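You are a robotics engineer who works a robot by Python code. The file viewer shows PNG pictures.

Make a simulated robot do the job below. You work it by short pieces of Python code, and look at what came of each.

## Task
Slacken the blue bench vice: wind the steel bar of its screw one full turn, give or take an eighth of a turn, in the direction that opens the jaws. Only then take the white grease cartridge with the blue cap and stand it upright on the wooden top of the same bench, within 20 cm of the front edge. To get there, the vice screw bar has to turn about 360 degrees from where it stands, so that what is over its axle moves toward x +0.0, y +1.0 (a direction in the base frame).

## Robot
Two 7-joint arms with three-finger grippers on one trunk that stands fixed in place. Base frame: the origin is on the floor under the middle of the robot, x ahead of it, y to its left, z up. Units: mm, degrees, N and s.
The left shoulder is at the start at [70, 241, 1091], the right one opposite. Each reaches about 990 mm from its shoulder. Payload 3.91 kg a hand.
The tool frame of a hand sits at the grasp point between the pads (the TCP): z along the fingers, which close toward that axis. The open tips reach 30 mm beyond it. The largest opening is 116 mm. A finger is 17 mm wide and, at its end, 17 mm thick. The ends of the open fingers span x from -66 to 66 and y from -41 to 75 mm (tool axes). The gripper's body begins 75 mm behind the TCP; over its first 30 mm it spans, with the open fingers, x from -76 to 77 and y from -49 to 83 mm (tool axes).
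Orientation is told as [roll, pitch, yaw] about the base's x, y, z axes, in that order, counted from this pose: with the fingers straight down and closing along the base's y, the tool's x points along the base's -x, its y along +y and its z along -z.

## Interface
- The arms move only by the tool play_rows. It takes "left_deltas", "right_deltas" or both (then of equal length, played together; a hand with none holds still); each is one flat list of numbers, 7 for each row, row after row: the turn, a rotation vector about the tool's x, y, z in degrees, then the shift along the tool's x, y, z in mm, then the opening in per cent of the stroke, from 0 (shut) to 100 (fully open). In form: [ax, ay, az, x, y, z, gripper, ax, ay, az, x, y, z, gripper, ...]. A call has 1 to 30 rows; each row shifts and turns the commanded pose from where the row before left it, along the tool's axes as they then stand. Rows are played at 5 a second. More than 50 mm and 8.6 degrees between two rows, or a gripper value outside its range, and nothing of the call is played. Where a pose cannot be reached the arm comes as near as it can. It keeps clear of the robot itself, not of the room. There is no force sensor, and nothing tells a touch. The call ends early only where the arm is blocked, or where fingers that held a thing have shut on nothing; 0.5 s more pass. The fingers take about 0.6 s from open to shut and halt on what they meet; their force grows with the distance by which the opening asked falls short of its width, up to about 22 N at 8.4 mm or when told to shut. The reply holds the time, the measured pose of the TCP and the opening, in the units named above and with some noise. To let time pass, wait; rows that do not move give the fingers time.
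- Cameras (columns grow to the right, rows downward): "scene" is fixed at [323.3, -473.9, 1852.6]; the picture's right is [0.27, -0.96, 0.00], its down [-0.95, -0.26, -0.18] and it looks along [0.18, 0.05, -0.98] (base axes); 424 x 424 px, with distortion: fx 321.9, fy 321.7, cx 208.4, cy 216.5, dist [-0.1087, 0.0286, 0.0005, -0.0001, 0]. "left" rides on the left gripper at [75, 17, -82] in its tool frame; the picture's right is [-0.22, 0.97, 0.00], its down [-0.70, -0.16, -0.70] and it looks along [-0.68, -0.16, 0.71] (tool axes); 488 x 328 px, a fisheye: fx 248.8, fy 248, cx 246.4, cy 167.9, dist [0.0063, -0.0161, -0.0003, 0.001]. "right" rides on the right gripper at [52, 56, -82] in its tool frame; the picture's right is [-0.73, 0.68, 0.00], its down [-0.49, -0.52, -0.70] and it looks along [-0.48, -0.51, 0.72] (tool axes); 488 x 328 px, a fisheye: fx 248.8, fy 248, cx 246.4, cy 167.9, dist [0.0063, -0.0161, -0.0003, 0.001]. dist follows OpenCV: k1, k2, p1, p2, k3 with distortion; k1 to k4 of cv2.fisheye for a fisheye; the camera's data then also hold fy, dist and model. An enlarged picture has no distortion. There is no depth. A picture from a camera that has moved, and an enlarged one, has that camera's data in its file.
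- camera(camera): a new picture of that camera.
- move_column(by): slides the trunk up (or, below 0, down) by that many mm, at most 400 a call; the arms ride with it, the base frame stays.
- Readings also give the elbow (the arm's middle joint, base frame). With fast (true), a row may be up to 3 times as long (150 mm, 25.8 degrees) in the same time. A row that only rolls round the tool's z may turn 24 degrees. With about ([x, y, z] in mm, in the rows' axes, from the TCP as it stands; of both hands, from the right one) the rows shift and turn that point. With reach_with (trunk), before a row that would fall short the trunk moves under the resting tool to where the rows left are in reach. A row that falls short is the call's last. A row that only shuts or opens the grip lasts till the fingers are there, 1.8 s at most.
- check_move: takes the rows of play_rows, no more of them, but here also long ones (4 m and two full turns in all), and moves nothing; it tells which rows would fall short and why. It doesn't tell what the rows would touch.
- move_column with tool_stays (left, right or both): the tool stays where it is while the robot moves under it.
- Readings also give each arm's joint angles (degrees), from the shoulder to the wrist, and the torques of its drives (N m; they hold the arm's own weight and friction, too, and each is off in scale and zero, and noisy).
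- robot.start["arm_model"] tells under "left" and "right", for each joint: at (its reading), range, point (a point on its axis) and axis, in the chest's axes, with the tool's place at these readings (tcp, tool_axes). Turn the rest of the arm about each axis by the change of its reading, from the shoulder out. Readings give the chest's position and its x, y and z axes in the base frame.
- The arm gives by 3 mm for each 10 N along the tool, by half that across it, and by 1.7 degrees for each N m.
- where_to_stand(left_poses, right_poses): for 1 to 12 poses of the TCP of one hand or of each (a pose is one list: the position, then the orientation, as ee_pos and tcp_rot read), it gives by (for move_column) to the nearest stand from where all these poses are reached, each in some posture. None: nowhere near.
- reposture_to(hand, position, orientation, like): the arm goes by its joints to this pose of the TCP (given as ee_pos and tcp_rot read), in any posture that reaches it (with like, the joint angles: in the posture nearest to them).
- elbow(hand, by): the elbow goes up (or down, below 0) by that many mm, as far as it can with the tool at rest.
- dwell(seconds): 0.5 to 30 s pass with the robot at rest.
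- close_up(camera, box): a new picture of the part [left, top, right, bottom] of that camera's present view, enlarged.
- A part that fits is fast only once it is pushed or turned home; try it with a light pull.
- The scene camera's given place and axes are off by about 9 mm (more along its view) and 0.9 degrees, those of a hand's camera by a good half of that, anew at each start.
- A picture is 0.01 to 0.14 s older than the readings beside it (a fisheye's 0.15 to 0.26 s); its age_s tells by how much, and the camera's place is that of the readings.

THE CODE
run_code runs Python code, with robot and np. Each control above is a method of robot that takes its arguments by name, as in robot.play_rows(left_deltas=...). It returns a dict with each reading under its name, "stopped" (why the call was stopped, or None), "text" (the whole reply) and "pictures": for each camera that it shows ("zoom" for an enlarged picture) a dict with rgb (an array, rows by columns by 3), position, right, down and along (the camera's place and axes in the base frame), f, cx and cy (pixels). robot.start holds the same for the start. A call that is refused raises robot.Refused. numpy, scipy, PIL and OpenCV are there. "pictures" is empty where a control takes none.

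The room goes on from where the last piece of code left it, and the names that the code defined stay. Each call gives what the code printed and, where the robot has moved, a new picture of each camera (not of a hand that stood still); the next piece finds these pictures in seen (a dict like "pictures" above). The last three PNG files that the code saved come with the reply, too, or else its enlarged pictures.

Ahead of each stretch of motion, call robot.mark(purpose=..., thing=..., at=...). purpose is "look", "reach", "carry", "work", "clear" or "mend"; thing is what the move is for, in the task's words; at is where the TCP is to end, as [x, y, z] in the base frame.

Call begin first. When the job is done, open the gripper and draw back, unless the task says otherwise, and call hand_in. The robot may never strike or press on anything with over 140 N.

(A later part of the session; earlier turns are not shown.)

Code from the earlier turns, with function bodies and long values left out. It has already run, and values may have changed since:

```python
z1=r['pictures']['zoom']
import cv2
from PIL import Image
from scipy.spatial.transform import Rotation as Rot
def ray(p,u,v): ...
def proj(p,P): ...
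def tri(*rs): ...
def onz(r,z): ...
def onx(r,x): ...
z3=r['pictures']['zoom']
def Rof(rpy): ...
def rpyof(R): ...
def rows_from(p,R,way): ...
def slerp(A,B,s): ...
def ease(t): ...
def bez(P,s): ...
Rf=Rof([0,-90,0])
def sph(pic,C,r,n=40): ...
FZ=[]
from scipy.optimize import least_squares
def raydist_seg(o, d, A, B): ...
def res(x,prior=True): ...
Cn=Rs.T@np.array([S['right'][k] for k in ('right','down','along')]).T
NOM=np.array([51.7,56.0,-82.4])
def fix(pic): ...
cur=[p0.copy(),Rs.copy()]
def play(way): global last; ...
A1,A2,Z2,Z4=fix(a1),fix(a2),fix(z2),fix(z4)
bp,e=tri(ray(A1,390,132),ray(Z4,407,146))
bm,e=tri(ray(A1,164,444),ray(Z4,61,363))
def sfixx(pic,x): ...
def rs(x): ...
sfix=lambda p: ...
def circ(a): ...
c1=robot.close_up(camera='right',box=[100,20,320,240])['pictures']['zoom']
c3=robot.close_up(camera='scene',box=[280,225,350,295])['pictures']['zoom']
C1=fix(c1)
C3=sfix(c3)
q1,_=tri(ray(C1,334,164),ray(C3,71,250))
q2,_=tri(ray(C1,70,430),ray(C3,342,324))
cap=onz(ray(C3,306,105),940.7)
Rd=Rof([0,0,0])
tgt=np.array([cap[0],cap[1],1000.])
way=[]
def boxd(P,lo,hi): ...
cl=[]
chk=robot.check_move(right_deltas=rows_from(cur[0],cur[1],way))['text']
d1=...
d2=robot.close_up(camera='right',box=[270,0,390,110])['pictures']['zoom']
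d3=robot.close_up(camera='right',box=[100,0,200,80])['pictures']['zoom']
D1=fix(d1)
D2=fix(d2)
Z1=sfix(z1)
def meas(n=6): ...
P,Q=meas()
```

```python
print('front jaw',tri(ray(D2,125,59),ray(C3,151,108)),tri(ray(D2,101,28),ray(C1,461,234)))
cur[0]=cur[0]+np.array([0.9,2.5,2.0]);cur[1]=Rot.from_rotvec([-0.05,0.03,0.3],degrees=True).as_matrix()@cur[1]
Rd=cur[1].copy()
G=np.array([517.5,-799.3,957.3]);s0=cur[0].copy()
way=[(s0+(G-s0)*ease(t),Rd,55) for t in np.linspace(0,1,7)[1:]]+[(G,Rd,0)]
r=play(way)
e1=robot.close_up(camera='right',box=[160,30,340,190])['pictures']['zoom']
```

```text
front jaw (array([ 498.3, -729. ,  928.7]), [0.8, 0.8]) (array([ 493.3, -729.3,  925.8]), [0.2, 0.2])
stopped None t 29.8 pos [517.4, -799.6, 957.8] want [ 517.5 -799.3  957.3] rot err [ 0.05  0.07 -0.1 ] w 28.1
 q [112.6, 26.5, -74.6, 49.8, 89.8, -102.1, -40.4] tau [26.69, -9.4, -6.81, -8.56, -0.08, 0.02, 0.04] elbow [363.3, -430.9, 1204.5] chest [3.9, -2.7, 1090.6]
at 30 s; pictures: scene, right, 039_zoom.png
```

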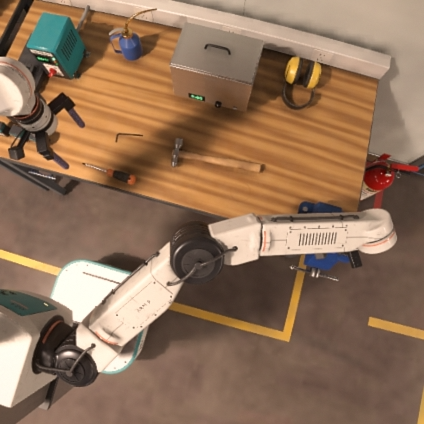

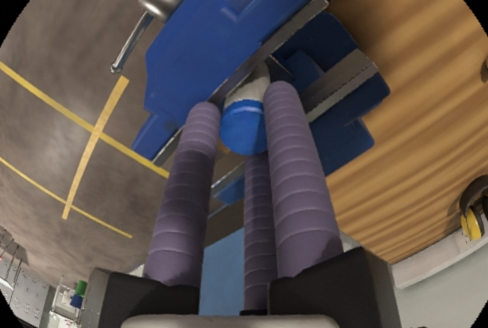

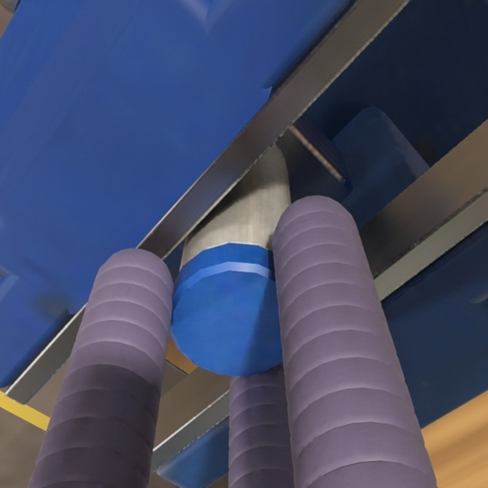

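```python
T=np.array([610,-610,922.])
way=[(G+[0.5,0,dz],Rd,0) for dz in (3,10,22,37,54,73)]
top=way[-1][0]
Bz=[top,top+[0,0,50],[T[0],T[1],1085],T]
ss_=np.linspace(0,1,400);pts=np.array([bez(Bz,s) for s in ss_]);L=np.r_[0,np.cumsum(np.linalg.norm(np.diff(pts,axis=0),axis=1))]
v=np.array([19,20,23,26,28,29,29,29,28,26,23,19,14,9,4.]);d=np.cumsum(v)/v.sum()*L[-1]
way+=[(bez(Bz,np.interp(x,L,ss_)),Rd,0) for x in d]
print(np.array([w[0] for w in way]).round())
robot.mark(purpose='carry',thing='white grease cartridge with the blue cap',at=[610,-610,899])
r=play(way)
f1=robot.close_up(camera='right',box=[160,30,340,190])['pictures']['zoom']
f3=robot.close_up(camera='scene',box=[225,150,325,250])['pictures']['zoom']
```

```text
[[ 518. -799.  960.]
 [ 518. -799.  967.]
 [ 518. -799.  979.]
 [ 518. -799.  994.]
 [ 518. -799. 1011.]
 [ 518. -799. 1030.]
 [ 521. -792. 1046.]
 [ 528. -778. 1055.]
 [ 538. -759. 1060.]
 [ 548. -737. 1061.]
 [ 559. -714. 1058.]
 [ 571. -690. 1051.]
 [ 582. -668. 1040.]
 [ 591. -649. 1025.]
 [ 599. -633. 1005.]
 [ 604. -622.  985.]
 [ 608. -615.  964.]
 [ 609. -612.  947.]
 [ 610. -610.  934.]
 [ 610. -610.  926.]
 [ 610. -610.  922.]]
stopped None t 34.3 pos [610.4, -611.2, 921.3] want [ 610. -610.  922.] rot err [ 0.05  0.07 -0.1 ] w 28.1
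 q [110.4, -0.1, -70.3, 71.8, 92.6, -94.4, -37.4] tau [31.43, -4.93, -9.28, -6.35, -0.06, 0.05, -0.05] elbow [420.1, -271.4, 1209.3] chest [4.0, -0.6, 1091.6]
at 34 s; pictures: scene, right, 042_zoom.png, 043_zoom.png
```

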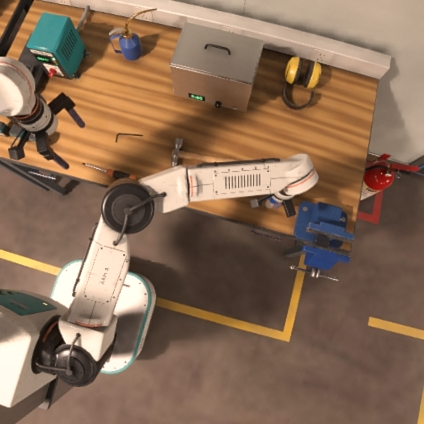

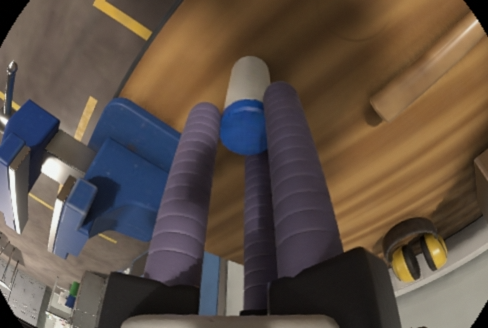

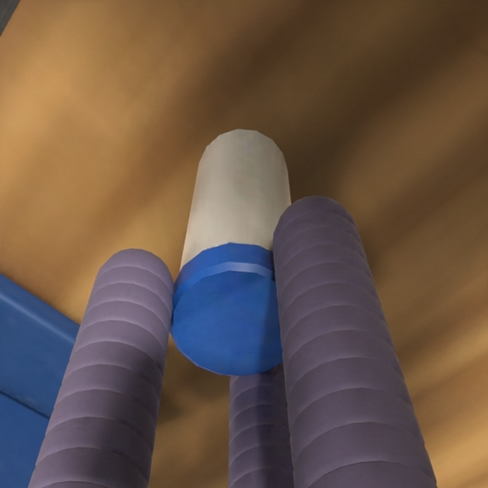

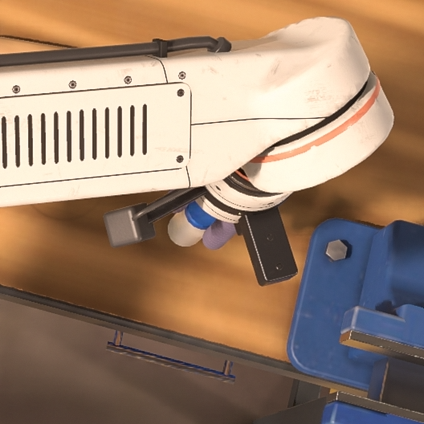

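```python
F1=fix(f1);pm=np.array(r['right_ee_pos'])
im=cv2.resize(f1['rgb'],None,fx=2,fy=2,interpolation=cv2.INTER_CUBIC)
for dz,rad,col in ((16.5,15,(255,0,0)),(90,14.7,(0,0,255)),(98,14.7,(0,255,0)),(106,14.7,(255,0,0))):
    for t in np.linspace(0,6.28,70):
        uv=proj(F1,pm+[rad*np.cos(t),rad*np.sin(t),-dz]);cv2.circle(im,tuple(int(round(c)) for c in (uv+.5)*2-.5),1,col,-1)
Image.fromarray(im).save('ov.png')
g1=robot.close_up(camera='right',box=[290,0,470,170])['pictures']['zoom']
g2=robot.close_up(camera='right',box=[70,0,230,160])['pictures']['zoom']
def projN(p,P):
    d=P-p['position'];c=np.stack([d@p['right'],d@p['down'],d@p['along']],-1)
    if p.get('model'):
        K=np.array([[p['f'],0,p['cx']],[0,p['fy'],p['cy']],[0,0,1.]])
        fn=cv2.fisheye.projectPoints if p['model']=='fisheye' else cv2.projectPoints
        return fn(c.reshape(-1,1,3),np.zeros(3),np.zeros(3),K,np.array(p['dist']))[0].reshape(P.shape[:-1]+(2,))
    return np.stack([p['cx']+p['f']*c[...,0]/c[...,2],p['cy']+p['f']*c[...,1]/c[...,2]],-1)
def ortho(p,z,xr=(500,720),yr=(-760,-540),st=0.5):
    X,Y=np.meshgrid(np.arange(xr[1],xr[0],-st),np.arange(yr[1],yr[0],-st),indexing='ij')
    uv=projN(p,np.stack([X,Y,0*X+z],-1)).astype(np.float32)
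    return cv2.remap(p['rgb'],uv[...,0],uv[...,1],cv2.INTER_CUBIC)
Image.fromarray(np.vstack([np.hstack([ortho(fix(g2),800),ortho(D2,800)]),np.hstack([ortho(Z2,800),ortho(Z1,800)])])).save('ov2.png')
Image.fromarray(g2['rgb']).save('ov3.png')
```

```text
at 34 s; pictures: ov.png, ov2.png, ov3.png
```

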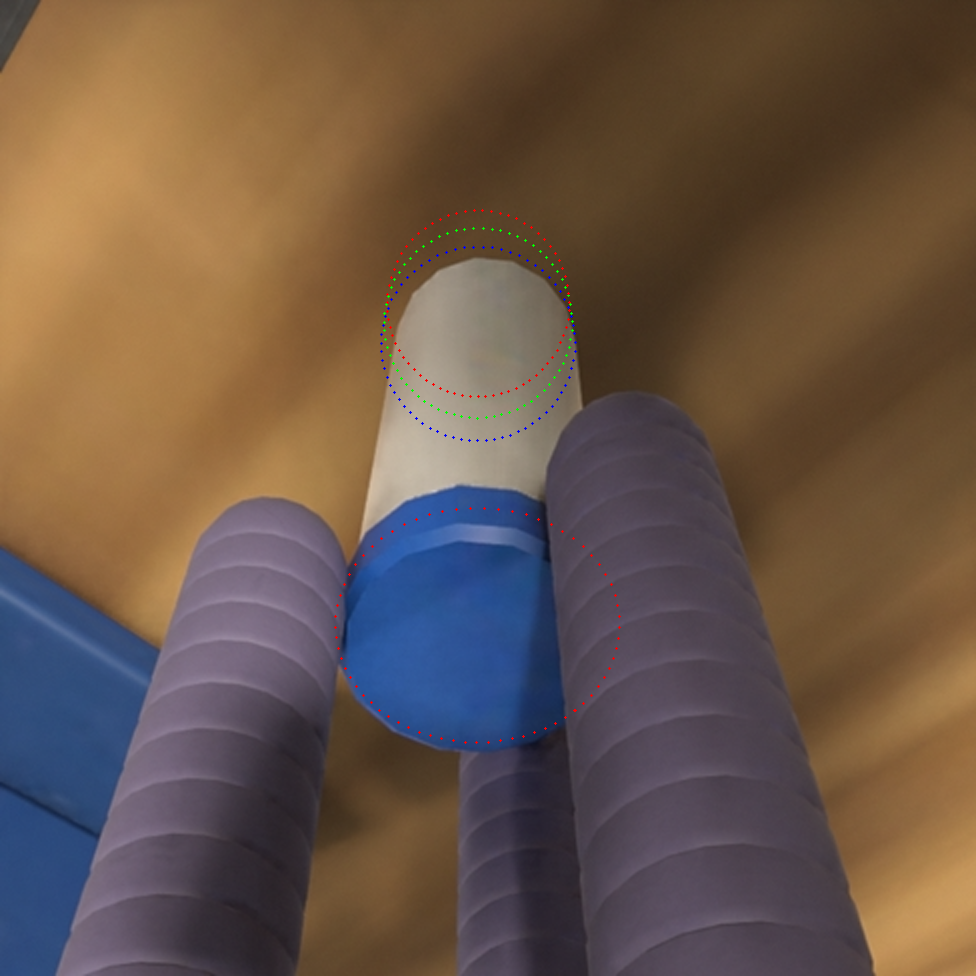

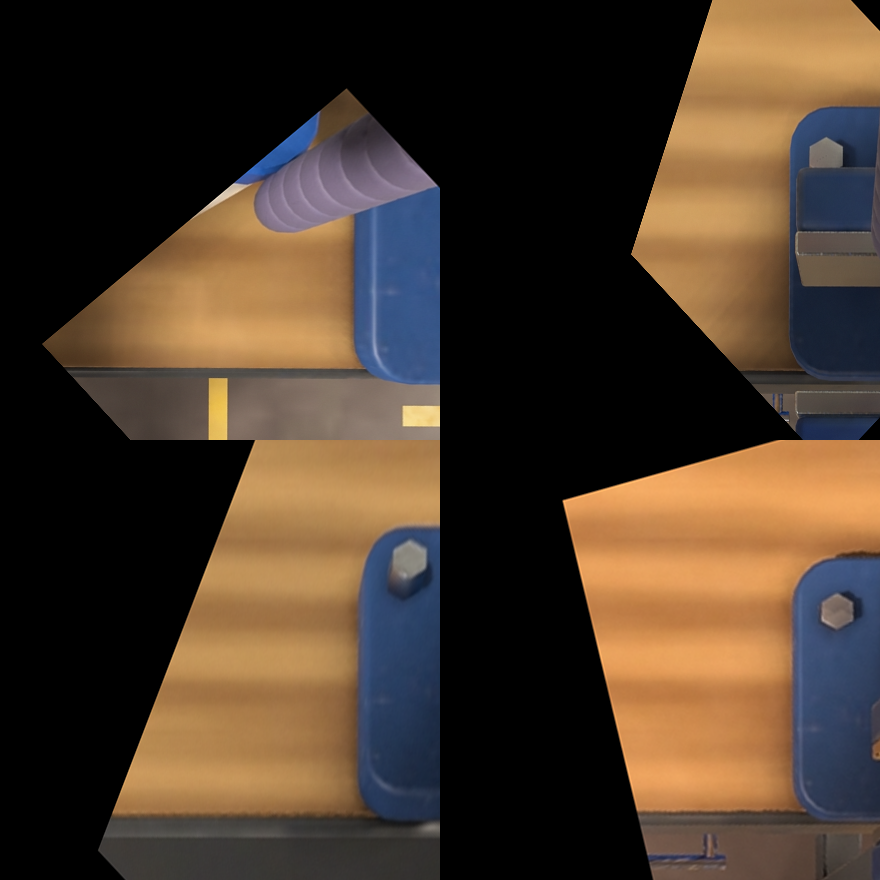

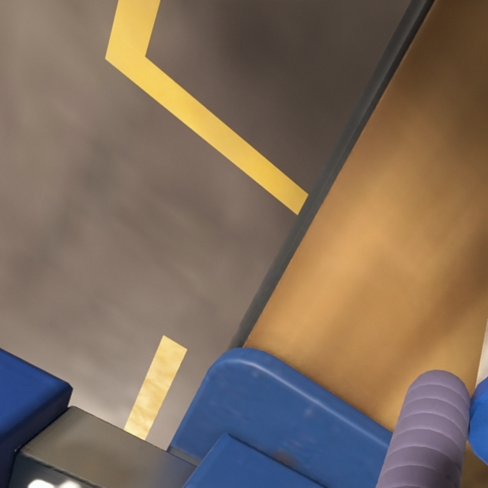

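```python
g3=robot.close_up(camera='right',box=[20,110,110,200])['pictures']['zoom']
g4=robot.close_up(camera='scene',box=[240,170,305,235])['pictures']['zoom']
E1=fix(e1)
# slide's upper left edge (runs along x): solve y,z
def line_x(obs):
    A=[];b=[]
    for p,uv in obs:
        o,d=ray(p,*uv);n=np.array([d[2],-d[1]]);n/=np.linalg.norm(n);A.append(n);b.append(n@o[1:])
    s=np.linalg.lstsq(np.array(A),np.array(b),rcond=None)[0];return s.round(1),(np.array(A)@s-b).round(1)
print('slide edge',line_x([(D1,(266,106)),(D1,(326,172)),(E1,(293,128)),(E1,(339,179)),(C3,(222,62)),(C3,(208,118))]))
def fitcyl(p,top,sides,bot,x0,tilt=False):
    def f(x):
        c=np.array([x[0],x[1],x0[2]]);ax=np.array([x[5],x[6],1]);ax/=np.linalg.norm(ax);out=[]
        for pts,cc,rad in ((top,c,x[2]),(bot,c-ax*x[4],x[3])):
            for uv in pts:
                o,d=ray(p,(uv[0]-.5)/2,(uv[1]-.5)/2);P=o+d*((cc-o)@ax)/(d@ax);out.append(np.linalg.norm(P-cc)-rad)
        for uv in sides:
            o,d=ray(p,(uv[0]-.5)/2,(uv[1]-.5)/2);n=np.cross(d,ax);out.append(abs((o-c)@n)/np.linalg.norm(n)-x[3])
        return np.r_[out,x[5:7]*(3 if tilt else 1000)]
    s=least_squares(f,[x0[0],x0[1],14,14,78,0,0]);return s.x.round(3),np.abs(s.fun).max().round(2)
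print(fitcyl(D1,[(440,463),(510,476),(573,560),(540,643),(460,673),(380,650),(343,560),(378,492)],[(543,318),(559,470),(363,425),(357,472)],[(497,260),(520,275),(537,300)],[517.5,-799.2,941.3]))
for tl in (False,True): print(fitcyl(F1,[(460,542),(505,544),(385,572),(347,630),(365,712),(440,748),(520,746),(560,722)],[(398,328),(362,535),(573,330),(582,405)],[(413,293),(440,270),(478,258),(515,262),(547,279),(566,305)],[610.4,-611.2,904.8],tl))
```

```text
slide edge (array([-778.6,  861.9]), array([ 0.2, -0. ,  0.2, -0.4, -0.5,  0.5]))
(array([ 518.536, -800.156,   14.018,   13.873,   79.853,    0.   ,
          0.   ]), np.float64(0.32))
(array([ 612.51 , -612.693,   14.095,   14.215,   78.281,   -0.   ,
         -0.   ]), np.float64(1.26))
(array([ 6.11862e+02, -6.13543e+02,  1.38510e+01,  1.40390e+01,
        7.99580e+01, -1.80000e-02, -1.40000e-02]), np.float64(0.66))
at 34 s; pictures: 047_zoom.png, 048_zoom.png
```

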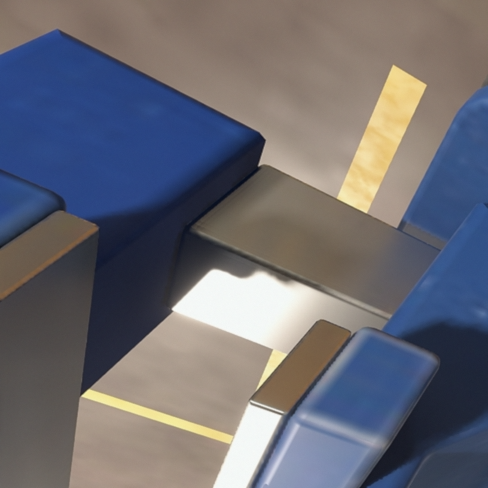

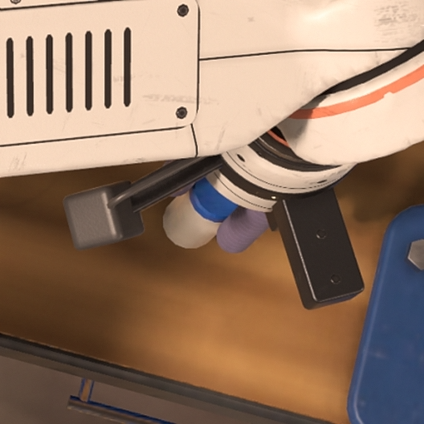

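```python
G3=fix(g3)
print('slide edge',line_x([(D1,(266,106)),(D1,(326,172)),(E1,(293,128)),(E1,(339,179)),(C3,(222,62)),(C3,(208,118)),(G3,(195,233)),(G3,(380,313))]))
s0=cur[0].copy();Pz=np.array([610,-610,894.3])
r=play([(s0+(Pz-s0)*s,Rd,0) for s in (0.15,0.42,0.68,0.85,0.95,1.0)])
h1=robot.close_up(camera='right',box=[160,30,340,190])['pictures']['zoom']
Image.fromarray(np.hstack([cv2.resize(x['rgb'][100:400,130:350],None,fx=3,fy=3,interpolation=cv2.INTER_CUBIC) for x in (f1,h1)])).save('ov.png')
```

```text
slide edge (array([-778.9,  860.6]), array([ 0.3,  0. ,  0.2, -0.4, -0.6,  0.4, -0. ,  0.1]))
stopped None t 35.7 pos [610.9, -611.2, 894.9] want [ 610.  -610.   894.3] rot err [ 0.05  0.07 -0.1 ] w 28.1
 q [108.1, -0.1, -69.8, 72.3, 93.7, -92.4, -38.9] tau [30.65, -3.65, -8.13, -5.21, -0.08, 0.08, -0.01] elbow [423.3, -272.2, 1196.0] chest [4.5, -2.2, 1090.1]
at 36 s; pictures: scene, right, ov.png
```

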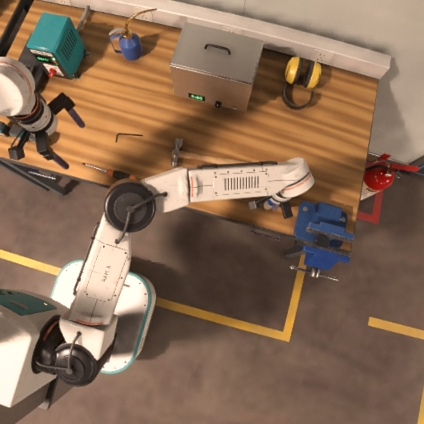

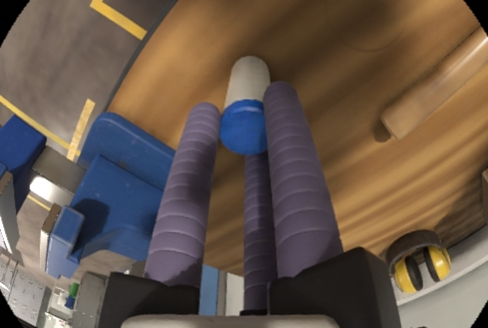

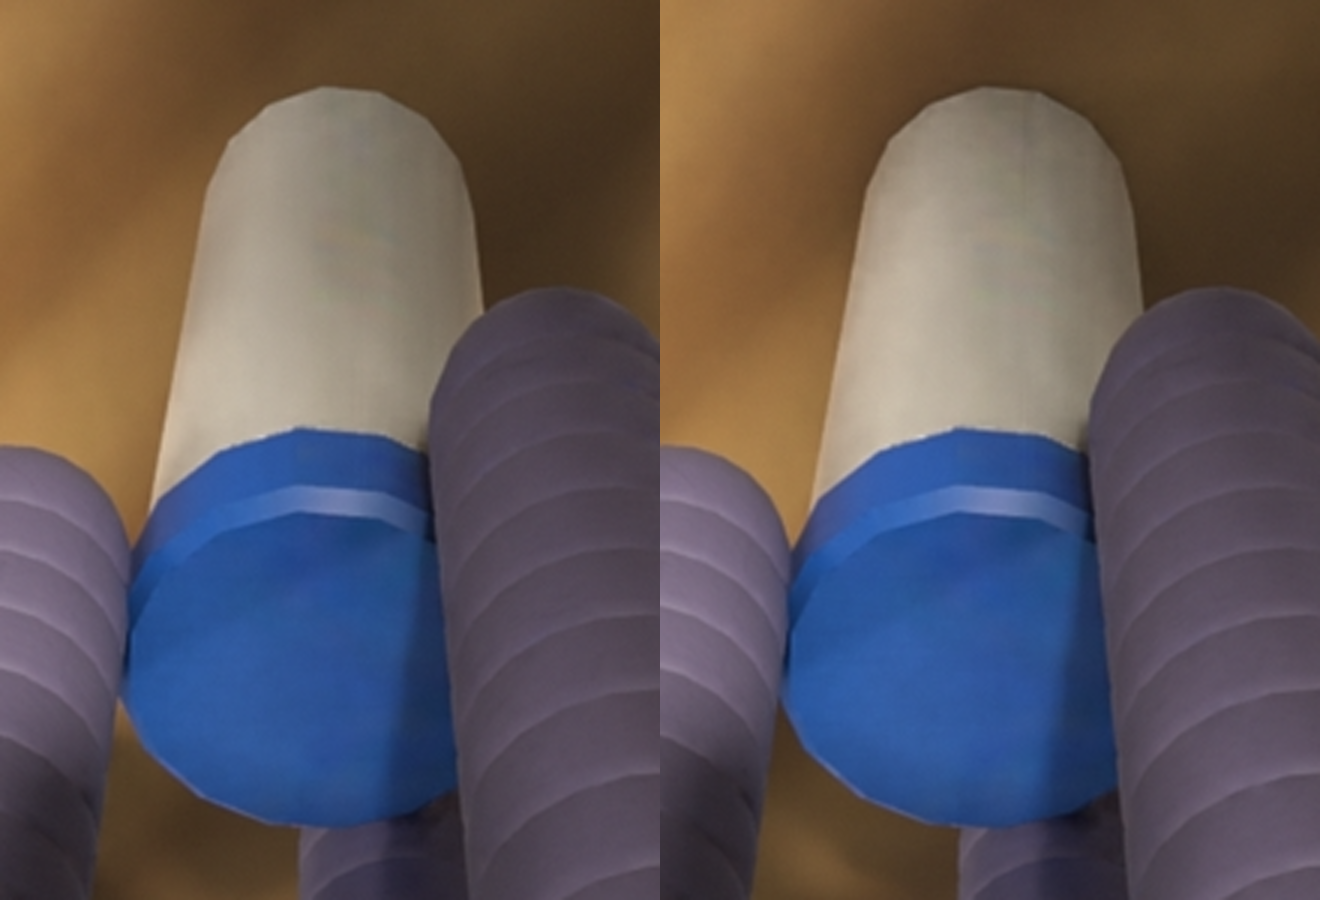

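```python
E=np.array([450,-570,1040.])
robot.mark(purpose='clear',thing='white grease cartridge with the blue cap',at=[float(v) for v in E])
way=[(Pz,Rd,31),(Pz,Rd,55)]
way+=[(bez([Pz,Pz+[0,0,90],[560,-597,1040],E],ease(t)),Rd,55+45*min(1,2*t)) for t in np.linspace(0,1,13)[1:]]
r=play(way)
k1=robot.close_up(camera='scene',box=[240,170,360,290])['pictures']['zoom']
u=proj(r['pictures']['right'],[610,-610,840]) if r['pictures'] else proj(robot.camera(camera='right')['pictures']['right'],[610,-610,840])
k2=robot.close_up(camera='right',box=[int(u[0]-50),int(u[1]-50),int(u[0]+50),int(u[1]+50)])['pictures']['zoom']
```

```text
stopped None t 39.4 pos [449.4, -569.0, 1041.3] want [ 450. -570. 1040.] rot err [ 0.05 -0.33 -0.2 ] w 115.9
 q [124.9, -13.9, -80.7, 102.4, 88.2, -100.1, -53.0] tau [24.65, -5.3, -9.26, -8.2, -0.12, -0.02, 0.02] elbow [375.2, -183.3, 1293.4] chest [4.2, -2.2, 1090.2]
at 39 s; pictures: scene, right, 053_zoom.png, 055_zoom.png
```

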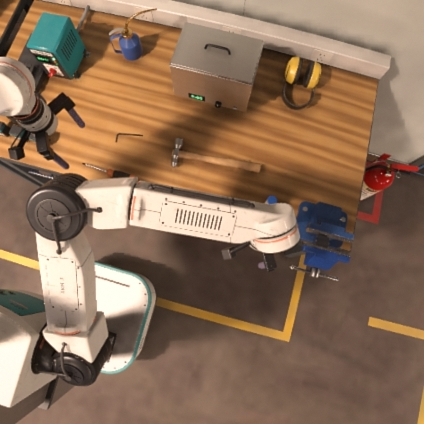

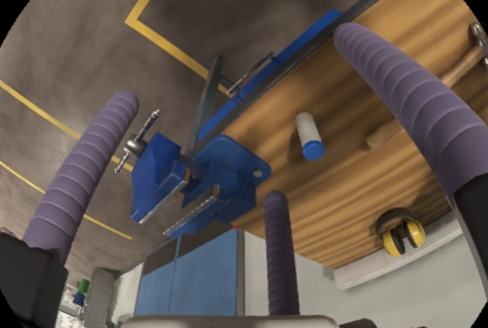

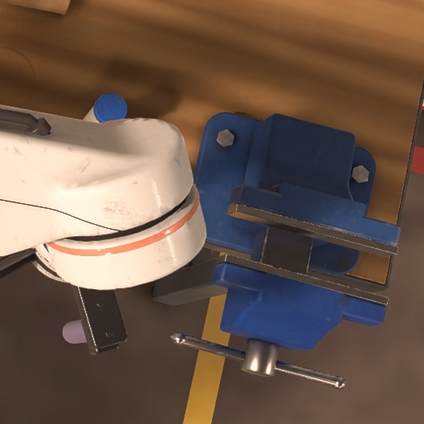

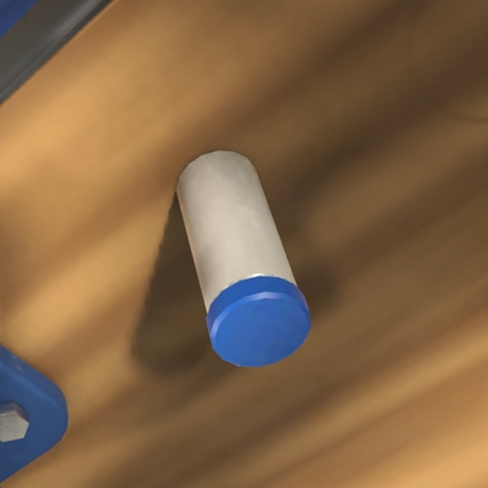

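```python
K1=sfix(k1);K2=fix(k2)
print('cap',tri(ray(K1,111,107),ray(K2,262,332)),'foot',onz(ray(K2,218,183),800))
Rr=fix(seen['right'])
a,_=tri(ray(K1,177,339),ray(Rr,155.5,114));b,_=tri(ray(K1,339,383),ray(Rr,117.5,170))
print(a,b,360-np.degrees(np.arctan2(a[2]-b[2],a[1]-b[1])))
```

```text
cap (array([ 611.7, -611.3,  878.4]), [0.5, 0.5]) foot [ 611.  -610.3  800. ]
[ 425.2 -723.5  849.8] [ 425.7 -874.   847.4] 359.0863905895522
at 39 s; pictures: none, as the robot has not moved
```

Request:
hand_in()

```text
Handed in.
```

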